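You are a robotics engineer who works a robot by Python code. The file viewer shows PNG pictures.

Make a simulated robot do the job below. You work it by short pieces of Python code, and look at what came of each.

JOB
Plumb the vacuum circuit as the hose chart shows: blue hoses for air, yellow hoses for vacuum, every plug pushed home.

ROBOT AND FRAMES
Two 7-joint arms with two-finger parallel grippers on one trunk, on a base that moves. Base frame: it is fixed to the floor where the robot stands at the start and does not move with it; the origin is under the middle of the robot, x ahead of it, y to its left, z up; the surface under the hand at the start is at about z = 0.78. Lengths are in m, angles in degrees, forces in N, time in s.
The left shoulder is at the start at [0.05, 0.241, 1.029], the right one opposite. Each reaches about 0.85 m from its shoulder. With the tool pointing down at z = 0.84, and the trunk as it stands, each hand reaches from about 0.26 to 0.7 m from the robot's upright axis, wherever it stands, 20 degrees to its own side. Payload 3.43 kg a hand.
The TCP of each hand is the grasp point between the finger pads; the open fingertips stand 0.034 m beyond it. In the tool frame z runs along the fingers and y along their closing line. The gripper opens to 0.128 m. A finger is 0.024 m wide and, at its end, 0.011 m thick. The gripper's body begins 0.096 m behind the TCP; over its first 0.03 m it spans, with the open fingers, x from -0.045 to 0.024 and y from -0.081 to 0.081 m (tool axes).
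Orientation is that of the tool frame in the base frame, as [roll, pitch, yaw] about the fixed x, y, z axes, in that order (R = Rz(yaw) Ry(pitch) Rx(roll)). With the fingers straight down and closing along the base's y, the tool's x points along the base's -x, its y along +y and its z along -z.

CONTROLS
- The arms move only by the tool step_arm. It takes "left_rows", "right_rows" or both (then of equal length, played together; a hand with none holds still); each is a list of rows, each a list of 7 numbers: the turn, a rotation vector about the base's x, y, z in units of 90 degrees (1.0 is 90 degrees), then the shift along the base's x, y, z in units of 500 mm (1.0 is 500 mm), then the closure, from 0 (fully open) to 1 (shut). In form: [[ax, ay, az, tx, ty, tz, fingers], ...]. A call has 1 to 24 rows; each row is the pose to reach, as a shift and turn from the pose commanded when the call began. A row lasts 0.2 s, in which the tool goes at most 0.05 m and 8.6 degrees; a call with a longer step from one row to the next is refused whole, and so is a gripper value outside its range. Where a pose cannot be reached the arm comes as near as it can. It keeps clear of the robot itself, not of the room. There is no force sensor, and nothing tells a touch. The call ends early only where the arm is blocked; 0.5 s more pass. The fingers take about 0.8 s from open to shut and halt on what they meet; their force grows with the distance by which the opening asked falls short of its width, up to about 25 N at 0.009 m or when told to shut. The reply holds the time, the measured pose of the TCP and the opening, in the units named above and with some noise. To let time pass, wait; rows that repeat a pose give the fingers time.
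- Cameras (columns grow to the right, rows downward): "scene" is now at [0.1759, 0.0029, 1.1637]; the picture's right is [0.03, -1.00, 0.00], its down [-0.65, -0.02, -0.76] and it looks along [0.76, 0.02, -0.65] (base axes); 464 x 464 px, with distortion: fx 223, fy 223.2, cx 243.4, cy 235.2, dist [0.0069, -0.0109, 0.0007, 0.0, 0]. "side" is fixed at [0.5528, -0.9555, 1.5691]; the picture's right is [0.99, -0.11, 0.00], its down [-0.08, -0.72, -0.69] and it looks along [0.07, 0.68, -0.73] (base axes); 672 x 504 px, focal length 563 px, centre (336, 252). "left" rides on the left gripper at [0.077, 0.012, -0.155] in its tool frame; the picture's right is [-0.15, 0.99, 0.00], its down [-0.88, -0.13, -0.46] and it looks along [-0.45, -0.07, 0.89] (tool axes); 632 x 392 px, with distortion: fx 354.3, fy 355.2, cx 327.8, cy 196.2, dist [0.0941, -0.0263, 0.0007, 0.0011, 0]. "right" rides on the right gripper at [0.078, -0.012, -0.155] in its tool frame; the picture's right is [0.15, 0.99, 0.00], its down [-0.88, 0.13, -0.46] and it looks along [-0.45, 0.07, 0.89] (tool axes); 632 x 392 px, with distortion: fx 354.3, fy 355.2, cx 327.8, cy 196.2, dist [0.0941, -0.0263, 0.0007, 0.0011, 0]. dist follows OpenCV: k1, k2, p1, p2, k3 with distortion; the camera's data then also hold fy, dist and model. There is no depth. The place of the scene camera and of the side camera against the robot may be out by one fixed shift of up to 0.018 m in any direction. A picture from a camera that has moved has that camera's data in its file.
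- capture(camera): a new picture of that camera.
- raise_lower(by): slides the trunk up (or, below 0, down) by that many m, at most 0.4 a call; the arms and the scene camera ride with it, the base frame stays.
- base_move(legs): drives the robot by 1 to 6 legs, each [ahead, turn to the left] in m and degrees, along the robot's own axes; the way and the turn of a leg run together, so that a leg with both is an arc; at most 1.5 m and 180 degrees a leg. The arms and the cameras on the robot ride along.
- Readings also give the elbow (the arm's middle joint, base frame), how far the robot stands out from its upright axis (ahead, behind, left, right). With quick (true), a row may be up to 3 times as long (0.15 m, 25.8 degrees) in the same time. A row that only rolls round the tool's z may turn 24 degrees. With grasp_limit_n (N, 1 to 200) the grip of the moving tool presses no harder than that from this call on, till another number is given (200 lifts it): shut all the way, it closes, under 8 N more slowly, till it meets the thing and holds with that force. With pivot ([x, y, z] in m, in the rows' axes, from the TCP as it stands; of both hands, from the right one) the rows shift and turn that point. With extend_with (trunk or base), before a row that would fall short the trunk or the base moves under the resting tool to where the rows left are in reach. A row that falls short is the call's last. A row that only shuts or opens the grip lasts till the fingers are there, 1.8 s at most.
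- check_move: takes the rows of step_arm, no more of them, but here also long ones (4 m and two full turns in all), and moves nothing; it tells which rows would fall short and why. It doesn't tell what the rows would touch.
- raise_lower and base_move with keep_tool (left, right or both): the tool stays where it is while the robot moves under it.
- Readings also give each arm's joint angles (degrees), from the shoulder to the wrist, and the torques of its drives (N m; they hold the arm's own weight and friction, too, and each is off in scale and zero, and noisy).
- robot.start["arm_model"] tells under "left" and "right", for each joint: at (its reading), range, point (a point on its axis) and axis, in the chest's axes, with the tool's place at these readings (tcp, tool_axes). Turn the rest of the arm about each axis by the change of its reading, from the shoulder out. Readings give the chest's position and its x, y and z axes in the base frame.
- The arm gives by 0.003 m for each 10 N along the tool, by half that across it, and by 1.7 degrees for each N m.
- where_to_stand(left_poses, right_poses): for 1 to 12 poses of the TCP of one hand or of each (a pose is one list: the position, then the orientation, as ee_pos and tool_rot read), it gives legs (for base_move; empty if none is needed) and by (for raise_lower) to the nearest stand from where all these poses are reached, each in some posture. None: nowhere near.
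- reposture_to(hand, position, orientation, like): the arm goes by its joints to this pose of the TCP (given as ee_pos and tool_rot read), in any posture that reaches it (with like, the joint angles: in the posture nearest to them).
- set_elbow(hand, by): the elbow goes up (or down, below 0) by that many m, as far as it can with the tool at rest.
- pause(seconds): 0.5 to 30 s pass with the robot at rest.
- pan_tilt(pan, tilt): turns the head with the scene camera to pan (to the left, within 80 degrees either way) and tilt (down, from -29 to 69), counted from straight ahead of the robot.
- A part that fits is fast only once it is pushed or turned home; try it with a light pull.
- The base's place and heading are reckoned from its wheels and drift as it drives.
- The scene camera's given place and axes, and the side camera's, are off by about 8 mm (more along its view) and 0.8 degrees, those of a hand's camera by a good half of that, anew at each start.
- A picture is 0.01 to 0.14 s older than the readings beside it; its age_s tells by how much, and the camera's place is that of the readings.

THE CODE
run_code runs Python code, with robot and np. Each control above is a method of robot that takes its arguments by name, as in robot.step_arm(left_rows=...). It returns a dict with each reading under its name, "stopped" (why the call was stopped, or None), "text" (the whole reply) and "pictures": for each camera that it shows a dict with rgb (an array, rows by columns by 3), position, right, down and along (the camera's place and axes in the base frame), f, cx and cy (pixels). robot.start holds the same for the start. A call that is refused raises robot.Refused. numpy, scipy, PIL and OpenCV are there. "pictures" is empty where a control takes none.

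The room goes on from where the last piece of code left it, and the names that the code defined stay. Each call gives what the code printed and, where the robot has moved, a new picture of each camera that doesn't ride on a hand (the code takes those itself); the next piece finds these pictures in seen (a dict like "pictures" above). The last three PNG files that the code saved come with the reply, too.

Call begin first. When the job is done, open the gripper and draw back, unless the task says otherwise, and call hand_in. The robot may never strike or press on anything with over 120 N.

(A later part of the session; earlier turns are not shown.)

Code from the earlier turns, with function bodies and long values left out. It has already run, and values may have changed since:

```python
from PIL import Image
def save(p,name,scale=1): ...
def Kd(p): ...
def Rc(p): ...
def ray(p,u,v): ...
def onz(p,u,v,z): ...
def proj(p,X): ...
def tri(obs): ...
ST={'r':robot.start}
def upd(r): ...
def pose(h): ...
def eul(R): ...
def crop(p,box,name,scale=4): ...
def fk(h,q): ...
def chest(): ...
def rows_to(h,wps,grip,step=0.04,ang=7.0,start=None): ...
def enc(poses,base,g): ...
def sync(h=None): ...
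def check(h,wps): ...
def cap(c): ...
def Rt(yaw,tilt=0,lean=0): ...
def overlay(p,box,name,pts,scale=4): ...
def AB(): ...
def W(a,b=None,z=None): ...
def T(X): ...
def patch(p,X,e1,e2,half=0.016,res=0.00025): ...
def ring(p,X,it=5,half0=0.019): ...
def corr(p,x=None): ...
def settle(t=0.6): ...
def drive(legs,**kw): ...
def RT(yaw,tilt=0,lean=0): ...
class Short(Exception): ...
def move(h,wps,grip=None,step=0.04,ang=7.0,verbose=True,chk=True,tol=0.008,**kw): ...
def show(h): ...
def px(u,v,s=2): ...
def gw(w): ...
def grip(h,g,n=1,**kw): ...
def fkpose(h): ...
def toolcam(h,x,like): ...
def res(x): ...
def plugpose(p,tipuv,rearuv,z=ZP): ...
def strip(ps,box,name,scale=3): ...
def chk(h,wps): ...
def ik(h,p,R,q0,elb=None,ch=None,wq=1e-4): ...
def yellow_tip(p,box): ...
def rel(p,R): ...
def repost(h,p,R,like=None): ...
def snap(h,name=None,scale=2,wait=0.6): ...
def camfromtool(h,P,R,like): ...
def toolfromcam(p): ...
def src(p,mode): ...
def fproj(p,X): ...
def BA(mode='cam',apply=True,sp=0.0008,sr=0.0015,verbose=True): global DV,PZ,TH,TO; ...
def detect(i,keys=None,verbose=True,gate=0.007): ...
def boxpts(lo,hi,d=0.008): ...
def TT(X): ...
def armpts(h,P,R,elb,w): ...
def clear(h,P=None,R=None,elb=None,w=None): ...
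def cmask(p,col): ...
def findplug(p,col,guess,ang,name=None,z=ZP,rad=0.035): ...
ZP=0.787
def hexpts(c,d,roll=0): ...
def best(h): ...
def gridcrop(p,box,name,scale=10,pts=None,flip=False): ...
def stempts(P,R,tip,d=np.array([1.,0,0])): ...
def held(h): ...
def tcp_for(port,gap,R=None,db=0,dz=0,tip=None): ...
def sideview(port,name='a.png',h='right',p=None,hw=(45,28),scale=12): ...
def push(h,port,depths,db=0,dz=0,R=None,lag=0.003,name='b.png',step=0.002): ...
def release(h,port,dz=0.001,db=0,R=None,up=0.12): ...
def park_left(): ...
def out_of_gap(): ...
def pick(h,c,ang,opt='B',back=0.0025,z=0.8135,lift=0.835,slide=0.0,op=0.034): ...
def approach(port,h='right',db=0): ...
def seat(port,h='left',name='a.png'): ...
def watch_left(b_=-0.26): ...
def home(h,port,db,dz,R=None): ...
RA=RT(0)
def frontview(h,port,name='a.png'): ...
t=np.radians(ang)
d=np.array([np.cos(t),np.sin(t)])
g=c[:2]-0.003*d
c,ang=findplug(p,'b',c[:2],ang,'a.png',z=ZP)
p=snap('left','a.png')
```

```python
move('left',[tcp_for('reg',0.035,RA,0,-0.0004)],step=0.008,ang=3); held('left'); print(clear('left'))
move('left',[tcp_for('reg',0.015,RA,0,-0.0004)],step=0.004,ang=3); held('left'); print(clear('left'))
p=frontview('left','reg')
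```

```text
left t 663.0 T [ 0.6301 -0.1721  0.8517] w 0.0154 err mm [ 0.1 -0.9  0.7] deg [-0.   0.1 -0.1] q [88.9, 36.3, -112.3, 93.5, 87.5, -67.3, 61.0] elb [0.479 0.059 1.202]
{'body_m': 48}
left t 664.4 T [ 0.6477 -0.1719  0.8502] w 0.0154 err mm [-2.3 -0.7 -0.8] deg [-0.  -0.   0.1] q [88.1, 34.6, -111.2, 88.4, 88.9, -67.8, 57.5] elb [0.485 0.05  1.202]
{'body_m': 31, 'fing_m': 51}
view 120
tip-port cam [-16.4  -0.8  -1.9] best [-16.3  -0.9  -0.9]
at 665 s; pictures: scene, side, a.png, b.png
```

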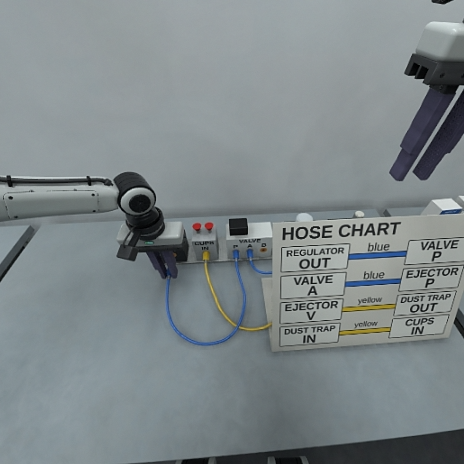

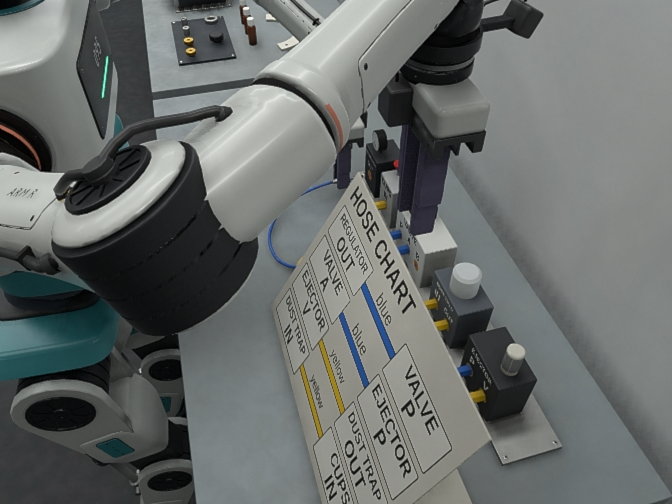

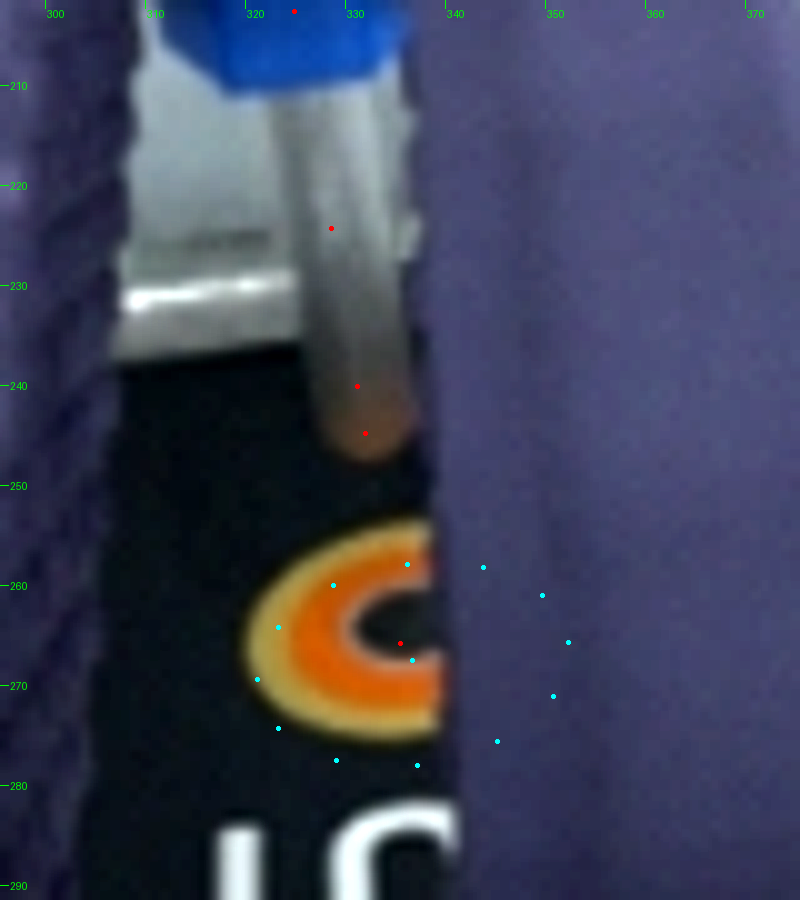

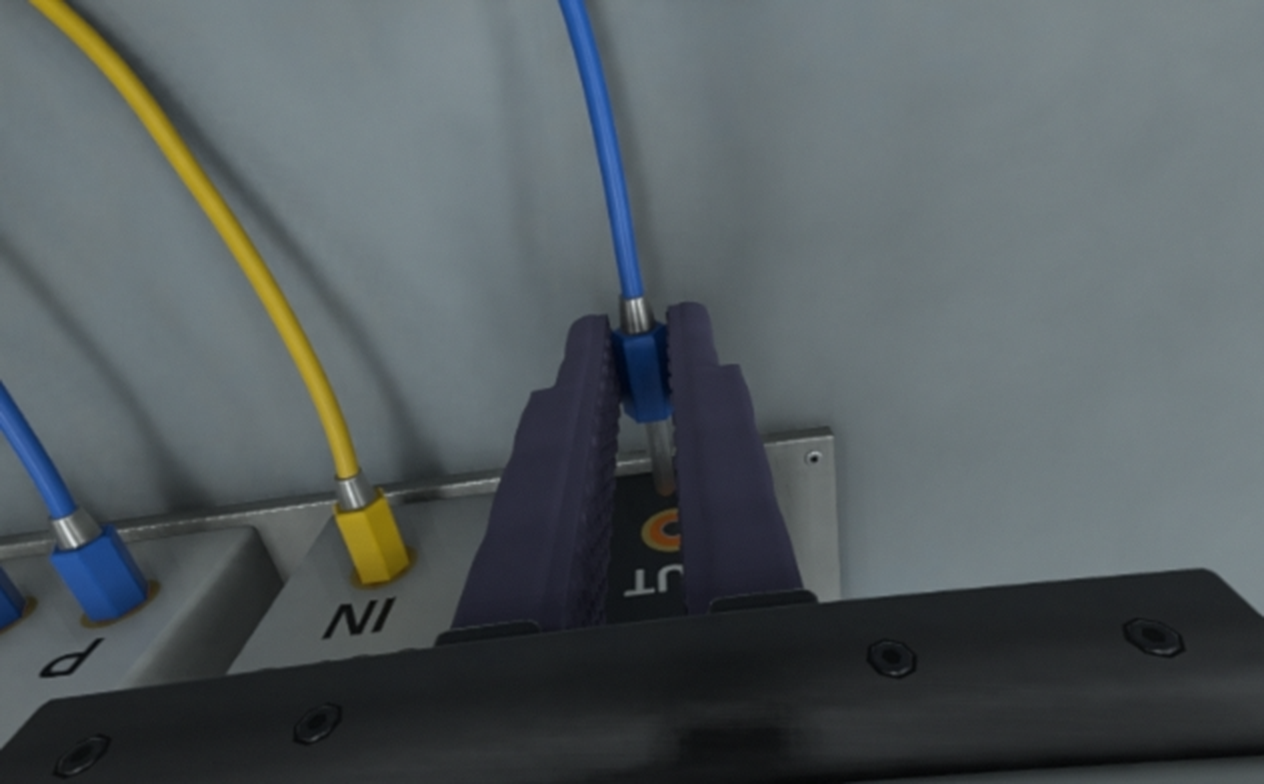

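```python
move('left',[tcp_for('reg',0.005,RA,0.0006,-0.0004)],step=0.003,ang=3)
d=push('left','reg',[-0.001,0.002,0.005,0.008,0.012,0.016],db=0.0006,dz=-0.0004,R=RA,name=None)
p=snap('left'); crop_=p['rgb'][130:290,280:380]
Image.fromarray(crop_).resize((600,960),Image.BICUBIC).save('a.png'); print(clear('left'))
```

```text
left t 666.1 T [ 0.6601 -0.171   0.8521] w 0.0154 err mm [ 0.1 -0.4  1.1] deg [0.1 0.  0.1] q [87.7, 33.5, -110.6, 85.4, 89.7, -68.1, 55.5] elb [0.489 0.042 1.2  ]
aim -1 at -1.2 err [-0.2 -0.5 -0.6] rot [ 0.1 -0.   0.1] w 0.0154 F~ 0.5 [0.05, -0.12, 0.04]
aim 2 at 0.5 err [-1.5 -0.6 -1. ] rot [0.1 0.1 0.1] w 0.0154 F~ 1.5 [-0.32, 0.22, 0.04]
aim 5 at 5.6 err [0.6 0.4 0.2] rot [ 0.1 -0.1  0.1] w 0.0154 F~ 0.3 [0.08, 0.04, 0.01]
aim 8 at 8.2 err [0.2 0.  0.1] rot [0.1 0.  0.1] w 0.0154 F~ 0.5 [-0.07, 0.1, -0.01]
aim 12 at 12.1 err [0.1 0.1 0.1] rot [0.1 0.  0.1] w 0.0154 F~ 3.0 [-0.44, 0.66, -0.01]
aim 16 at 15.0 err [-1.   0.3  0.2] rot [0.2 0.2 0.1] w 0.0154 F~ 2.2 [-0.45, 0.36, -0.08]
view 121
{'body_m': 16, 'fing_m': 19}
at 671 s; pictures: scene, side, a.png
```

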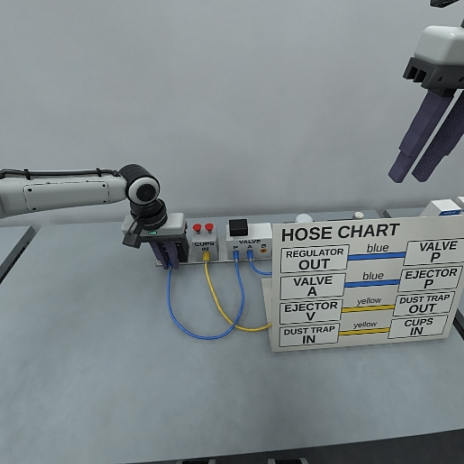

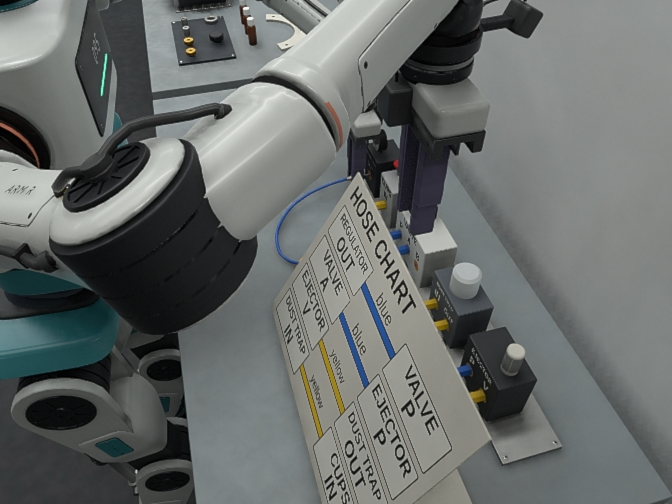

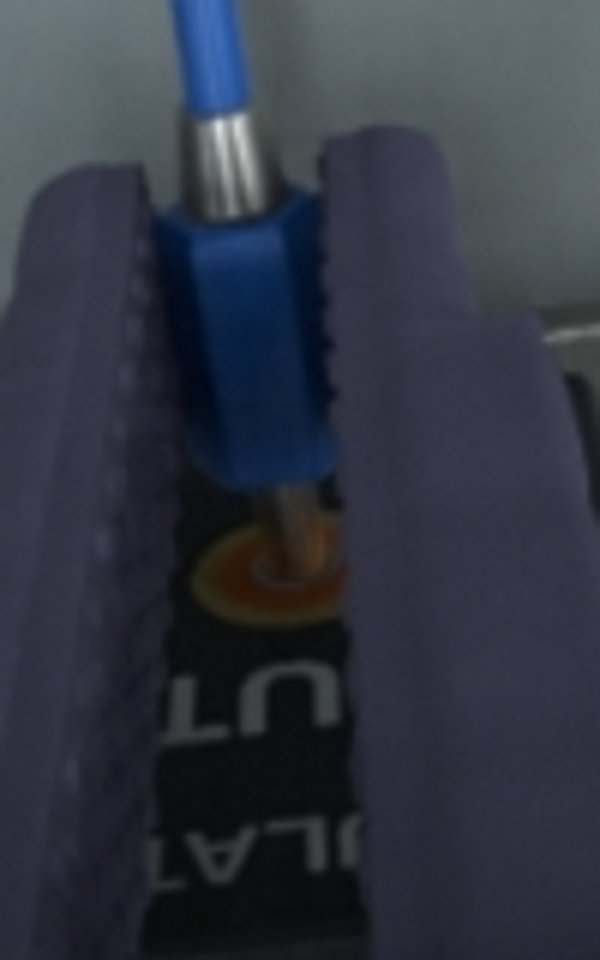

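```python
home('left','reg',0.0006,-0.0004,RA)
p=snap('left'); crop_=p['rgb'][130:290,280:380]
Image.fromarray(np.clip(crop_*1.5,0,255).astype(np.uint8)).resize((600,960),Image.BICUBIC).save('a.png'); print(clear('left'))
```

```text
aim 20 at 17.5 err [-2.5 -0.1  1.1] rot [ 0.1  0.2 -0.1] w 0.0154 F~ 4.9 [-1.13, 0.62, 0.01]
aim 24 at 17.9 err [-6.1 -0.3  0.2] rot [0.2 0.5 0.1] w 0.0154 F~ 9.7 [-1.77, 1.82, -0.09]
aim 27 at 23.3 err [-3.7 -0.3 -0.2] rot [0.2 0.5 0.1] w 0.0154 F~ 8.4 [-1.51, 1.63, -0.07]
aim 30 at 25.4 err [-4.6 -0.6  0.6] rot [0.2 0.5 0.1] w 0.0154 F~ 8.2 [-1.43, 1.62, -0.02]
aim 33 at 28.9 err [-4.1 -0.1  0.6] rot [0.2 0.5 0.1] w 0.0154 F~ 9.5 [-1.71, 1.83, -0.14]
aim 36 at 29.0 err [-7.   0.   0.7] rot [0.2 0.9 0.1] w 0.0155 F~ 13.8 [-2.73, 2.41, -0.09]
aim 38 at 29.5 err [-8.5 -0.2  0.7] rot [0.1 1.3 0. ] w 0.0155 F~ 17.5 [-3.41, 3.09, -0.09]
aim 40 at 29.7 err [-10.3   0.2   0.1] rot [ 0.1  1.7 -0. ] w 0.0155 F~ 20.8 [-3.87, 3.88, -0.12]
halt
aim 30 at 29.4 err [-0.3  0.7 -1.3] rot [0.1 0.6 0.1] w 0.0154 F~ 3.5 [-0.61, 0.68, -0.01]
aim 25 at 29.4 err [ 4.  -0.1 -0.5] rot [0.1 0.  0.1] w 0.0154 F~ 3.9 [0.74, -0.7, -0.02]
aim 36 at 29.2 err [-6.5  1.2 -0.6] rot [0.2 0.9 0.2] w 0.0154 F~ 11.3 [-2.07, 2.14, -0.08]
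aim 30 at 29.2 err [-1.   0.5 -0.3] rot [0.1 0.5 0.2] w 0.0154 F~ 4.1 [-0.68, 0.83, 0.01]
view 122
{'body_m': 15, 'fing_m': 4}
at 681 s; pictures: scene, side, a.png
```

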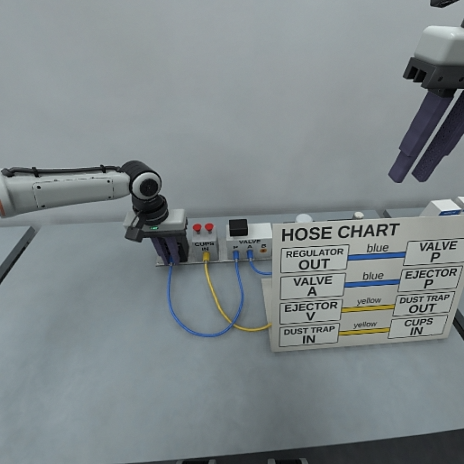

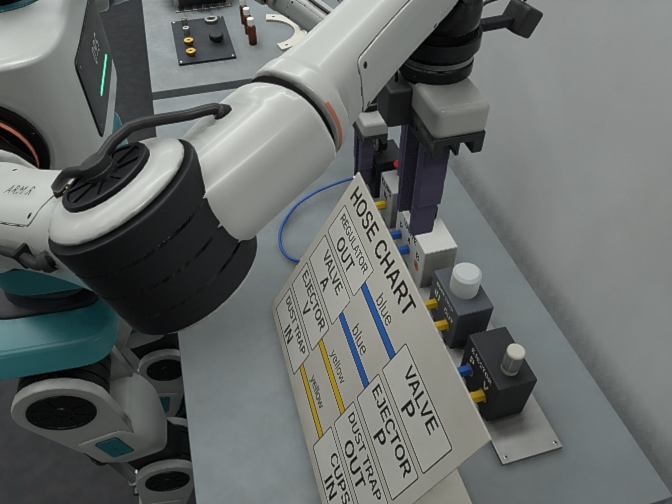

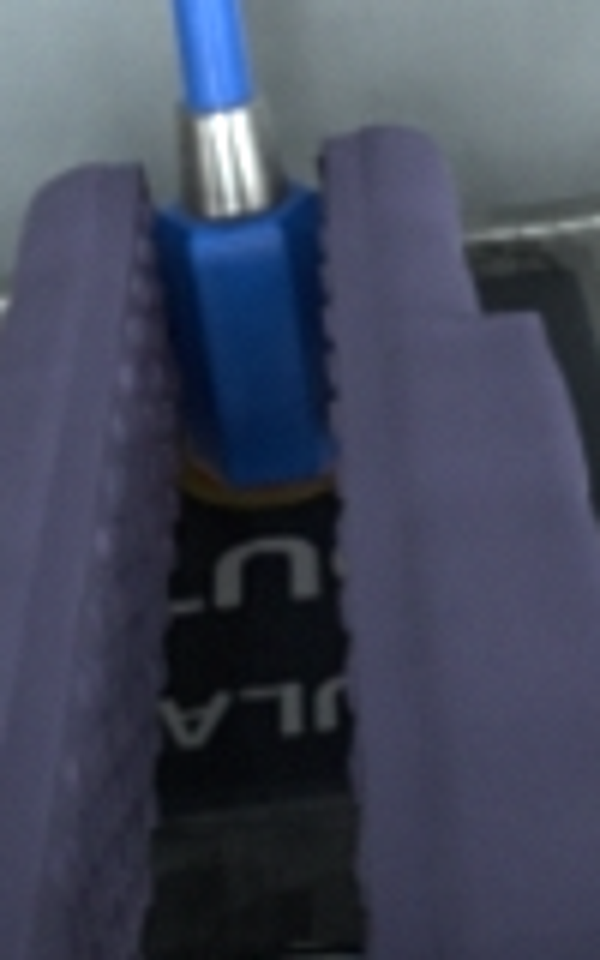

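```python
grip('left',gw(0.028))
move('left',[tcp_for('reg',-0.023,RA,0.0006,0.0016),tcp_for('reg',-0.018,RA,0.0006,0.03)],step=0.006,verbose=False); print(clear('left'))
move('left',[(W(0.675,-0.20,0.935),RA)],step=0.015,grip=gw(0.10)); print(clear('left'))
p=snap('left','a.png')
```

```text
left t 681.6 T [ 0.6958 -0.1707  0.8502] w 0.0276 err mm [ 0.6 -0.1 -0.8] deg [0.1 0.  0.1] q [85.6, 29.4, -108.5, 74.5, 91.6, -69.1, 48.7] elb [0.496 0.028 1.191]
{'body_m': 48, 'fing_m': 14}
left t 684.9 T [ 0.6757 -0.2017  0.935 ] w 0.0998 err mm [ 0.7 -1.7  0. ] deg [ 0.  -0.1  0.1] q [95.9, 30.0, -107.3, 84.1, 96.5, -76.3, 55.8] elb [0.494 0.029 1.241]
{'fing_m': 32}
view 123
at 685 s; pictures: scene, side, a.png
```

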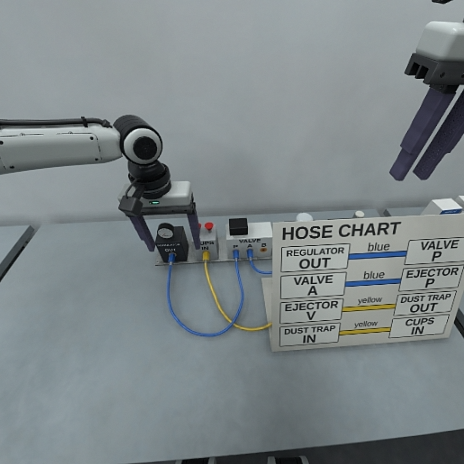

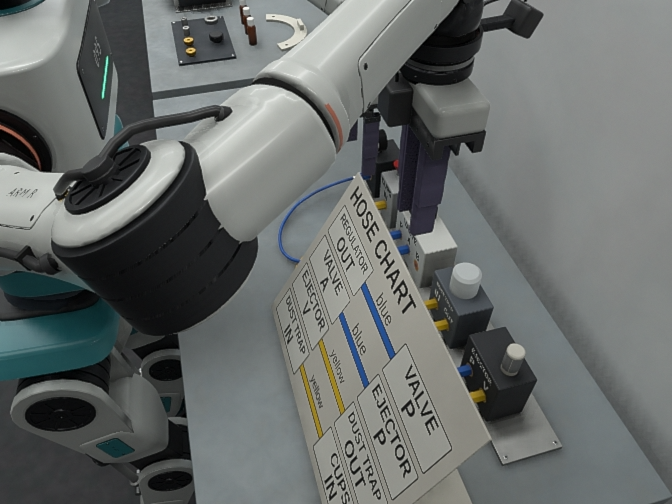

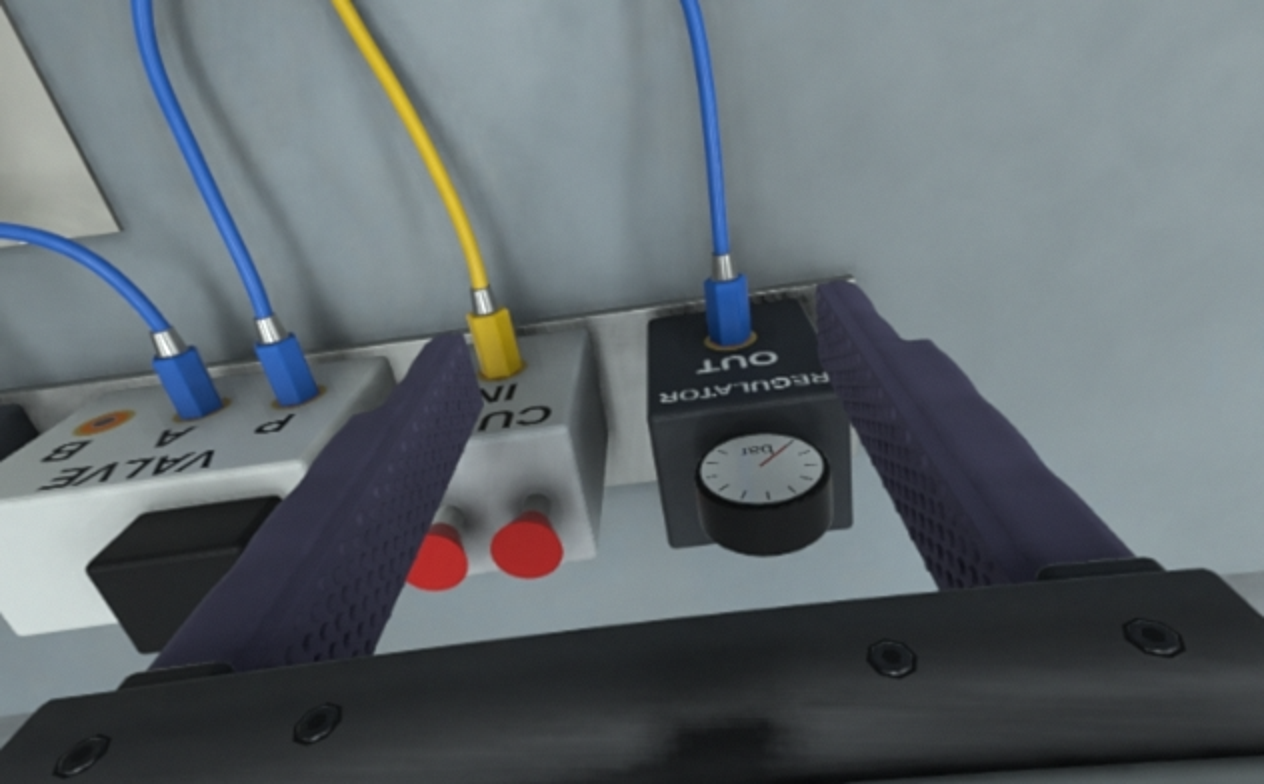

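```python
move('left',[(W(0.66,-0.21,0.99),RA)],step=0.02,grip=gw(0.03),verbose=False)
wl=[(W(0.675,-0.22,0.99),RT(-85))]
print(chk('left',wl), clear('left',*wl[0]))
wr=[(W(0.67,-0.66,1.12),RT(95))]
show('right'); print(chk('right',wr), clear('right',*wr[0]))
wr2=[(W(0.67,-0.66,1.12),RT(265))]
print(chk('right',wr2), clear('right',*wr2[0]))
```

```text
every row is in reach {'fing_m': 32}
right t 686.7 T [ 0.6007 -0.6213  1.1711] w 0.0276 err mm [ 0.7 -1.3  1.1] deg [-0.3  0.1  0.2] q [123.4, 46.1, -103.5, 90.0, -67.3, 101.1, 40.1] elb [ 0.365 -0.798  1.342]
every row is in reach {'fing': 55}
every row is in reach {'fing': 55}
at 687 s; pictures: scene, side
```

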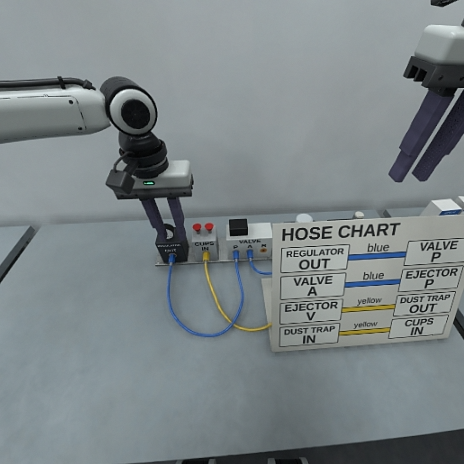

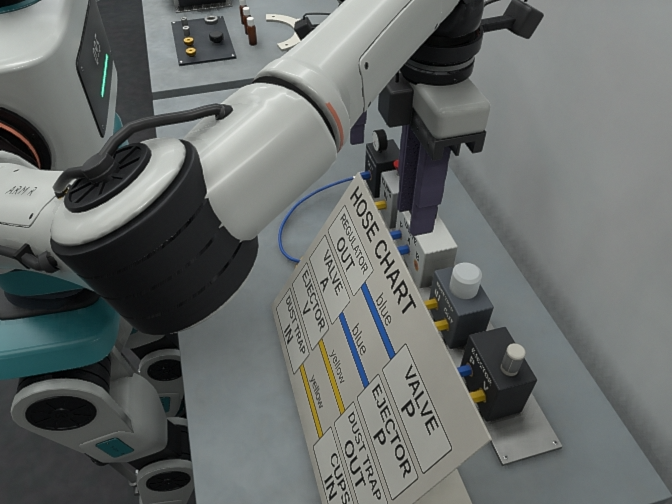

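```python
move('left',[(W(0.68,-0.135,1.0),RT(-85))],step=0.02,ang=6,grip=gw(0.11)); print(clear('left'))
p=snap('left','a.png')
wr=[(W(0.675,-0.73,1.14),RT(95))]
print(chk('right',wr), clear('right',*wr[0],w=0.11))
move('right',wr,step=0.02,ang=6,grip=gw(0.11)); print(clear('right'))
p2=snap('right','b.png')
```

```text
left t 690.1 T [ 0.6799 -0.1344  0.9987] w 0.1104 err mm [-0.1  0.6 -1.3] deg [ 0.  -0.1 -0.1] q [99.5, 39.9, -100.7, 86.0, 97.6, -86.0, -36.8] elb [0.467 0.074 1.254]
{'fing_m': 35}
view 124
every row is in reach {}
right t 694.1 T [ 0.676  -0.731   1.1394] w 0.1104 err mm [ 1.  -1.  -0.6] deg [0.1 0.2 0.1] q [119.8, 42.8, -113.4, 62.8, -69.7, 97.9, 98.7] elb [ 0.384 -0.783  1.327]
{}
view 125
at 695 s; pictures: scene, side, a.png, b.png
```

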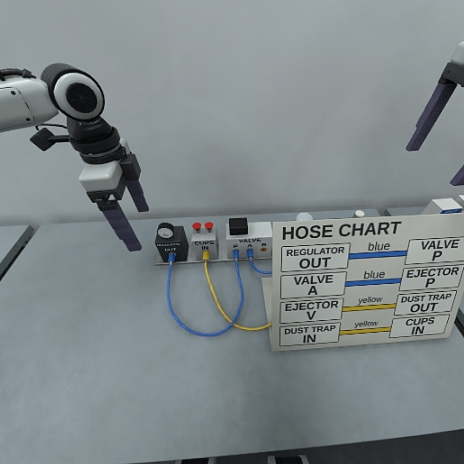

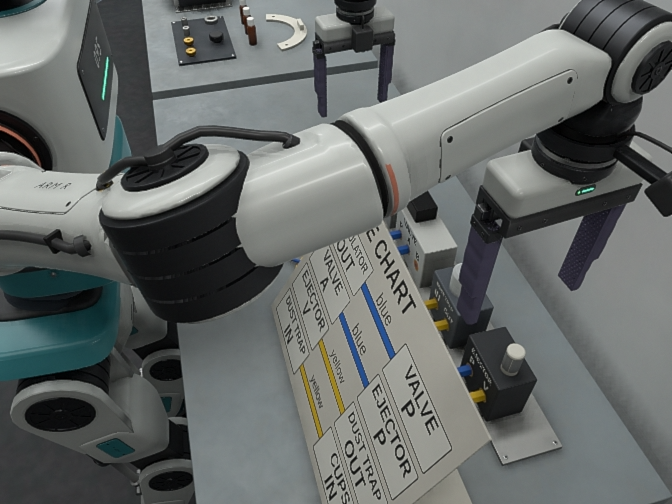

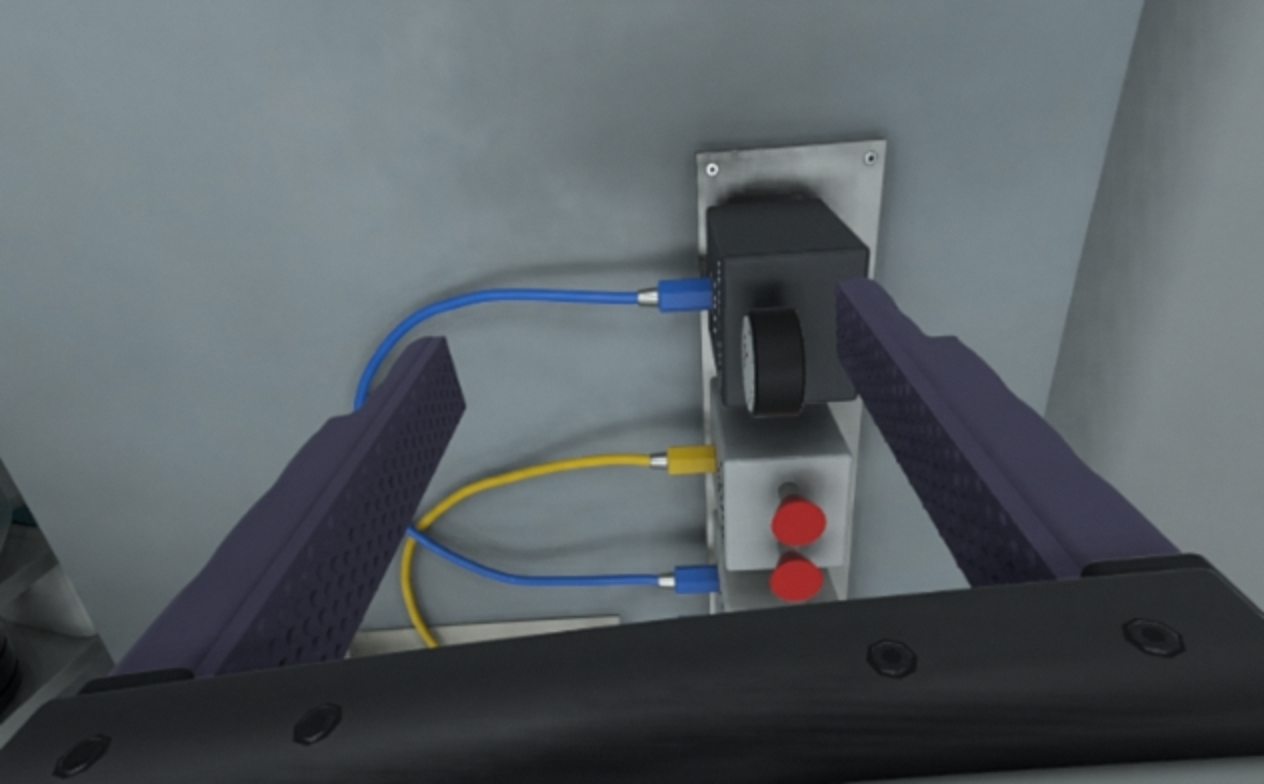

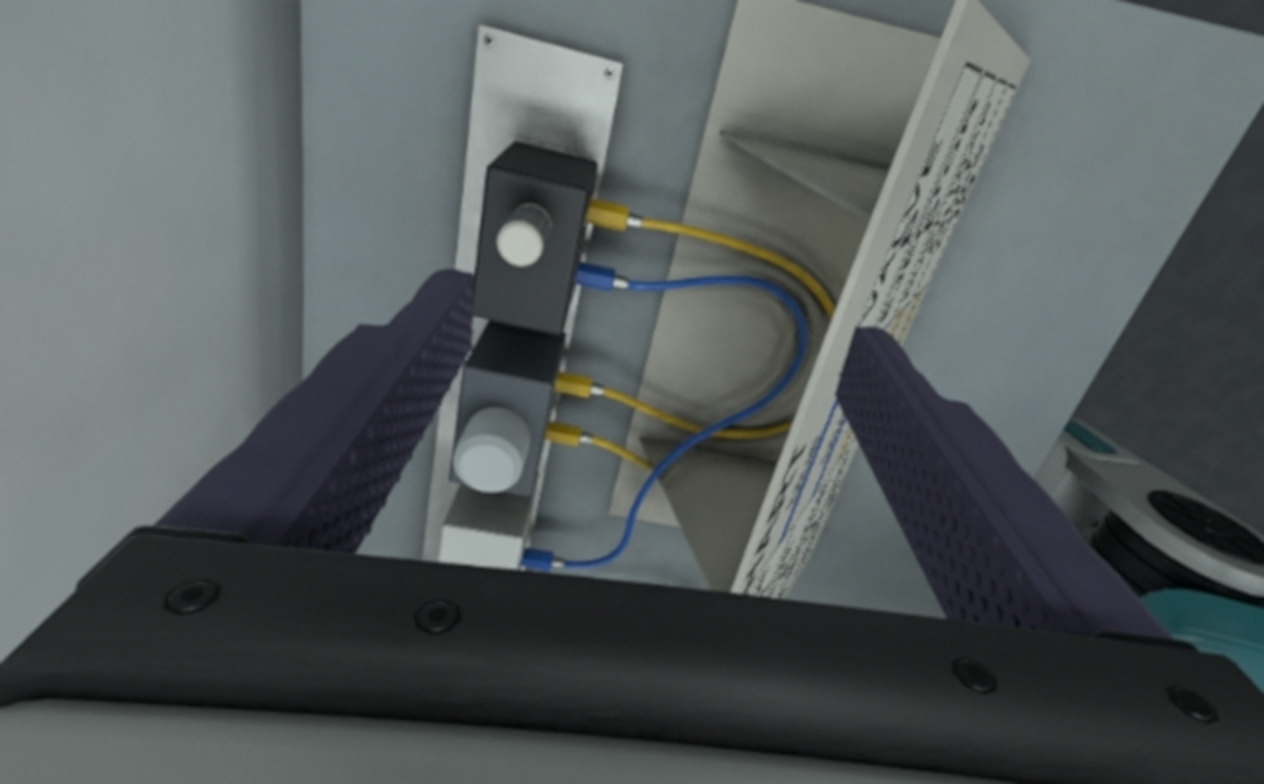

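```python
wl=[(W(0.60,-0.14,1.02),RT(-50)),(W(0.52,-0.15,1.02),RT(0))]
print(chk('left',wl))
move('left',wl,step=0.025,ang=6,grip=0.0); print(clear('left'))
wr=[(W(0.64,-0.72,1.18),RT(120)),(W(0.52,-0.70,1.18),RT(150))]
print(chk('right',wr))
move('right',wr,step=0.025,ang=6,grip=0.0); print(clear('right'))
r=robot.pause(seconds=3)
save(cap('scene'),'a.png',2); save(cap('side'),'b.png',2)
```

```text
every row is in reach
left t 698.0 T [ 0.5218 -0.1491  1.018 ] w 0.1279 err mm [ 1.8  0.9 -2. ] deg [ 0.  -0.2 -0. ] q [108.7, 53.1, -103.6, 124.8, 99.8, -84.9, 73.0] elb [0.415 0.133 1.278]
{}
every row is in reach
right t 700.4 T [ 0.5207 -0.7012  1.1792] w 0.1279 err mm [ 0.7 -1.2 -0.8] deg [-0.2 -0.5 -0. ] q [133.1, 64.7, -106.3, 103.4, -67.3, 107.9, 66.5] elb [ 0.282 -0.853  1.317]
{}
at 703 s; pictures: scene, side, a.png, b.png
```

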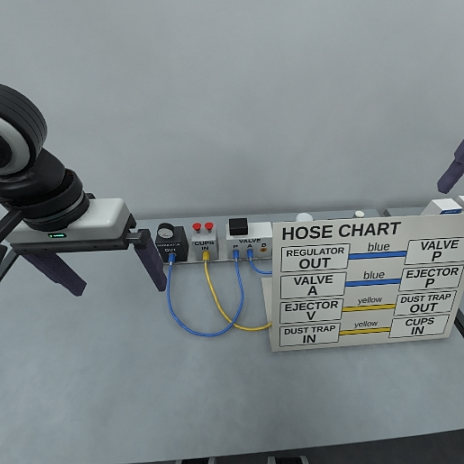

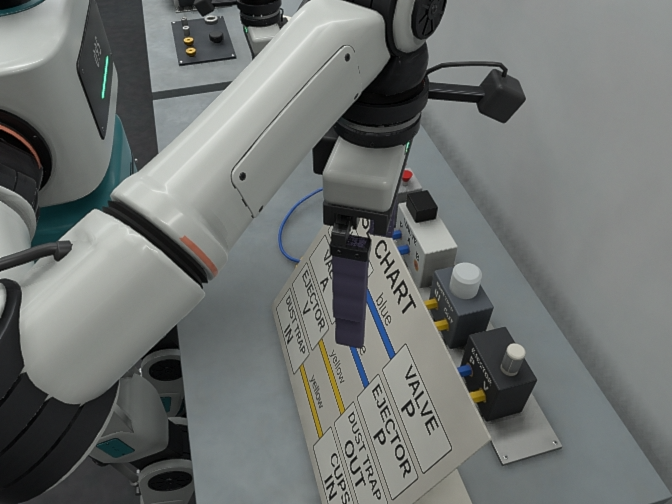

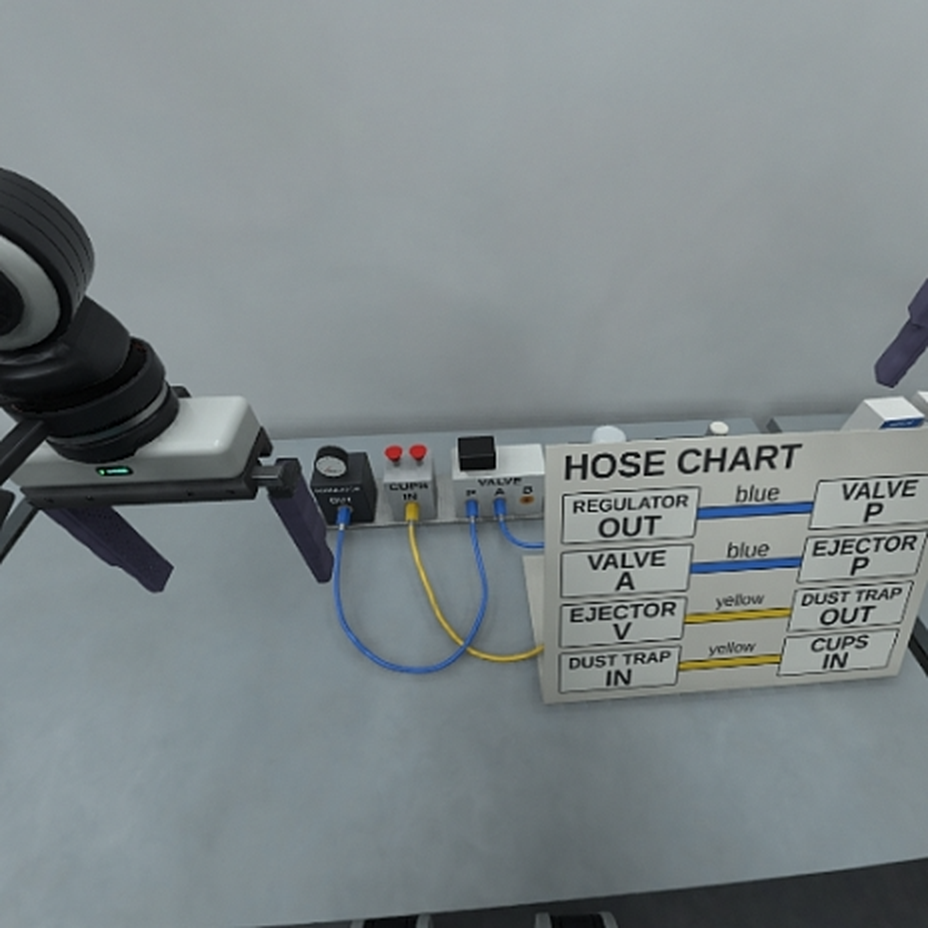

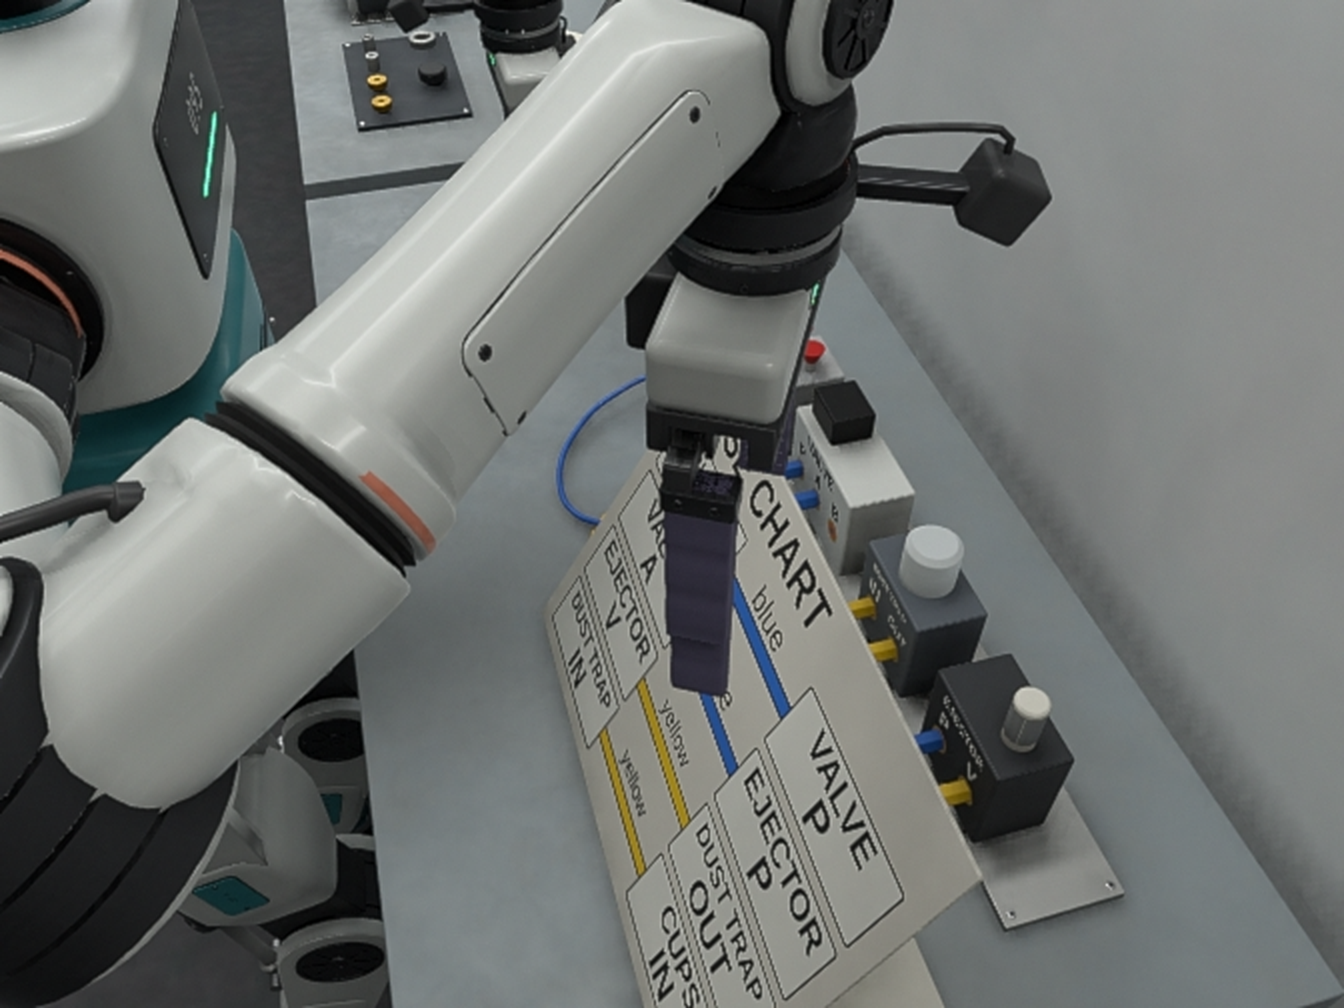

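Request:
hand_in()

```text
Handed in.
```

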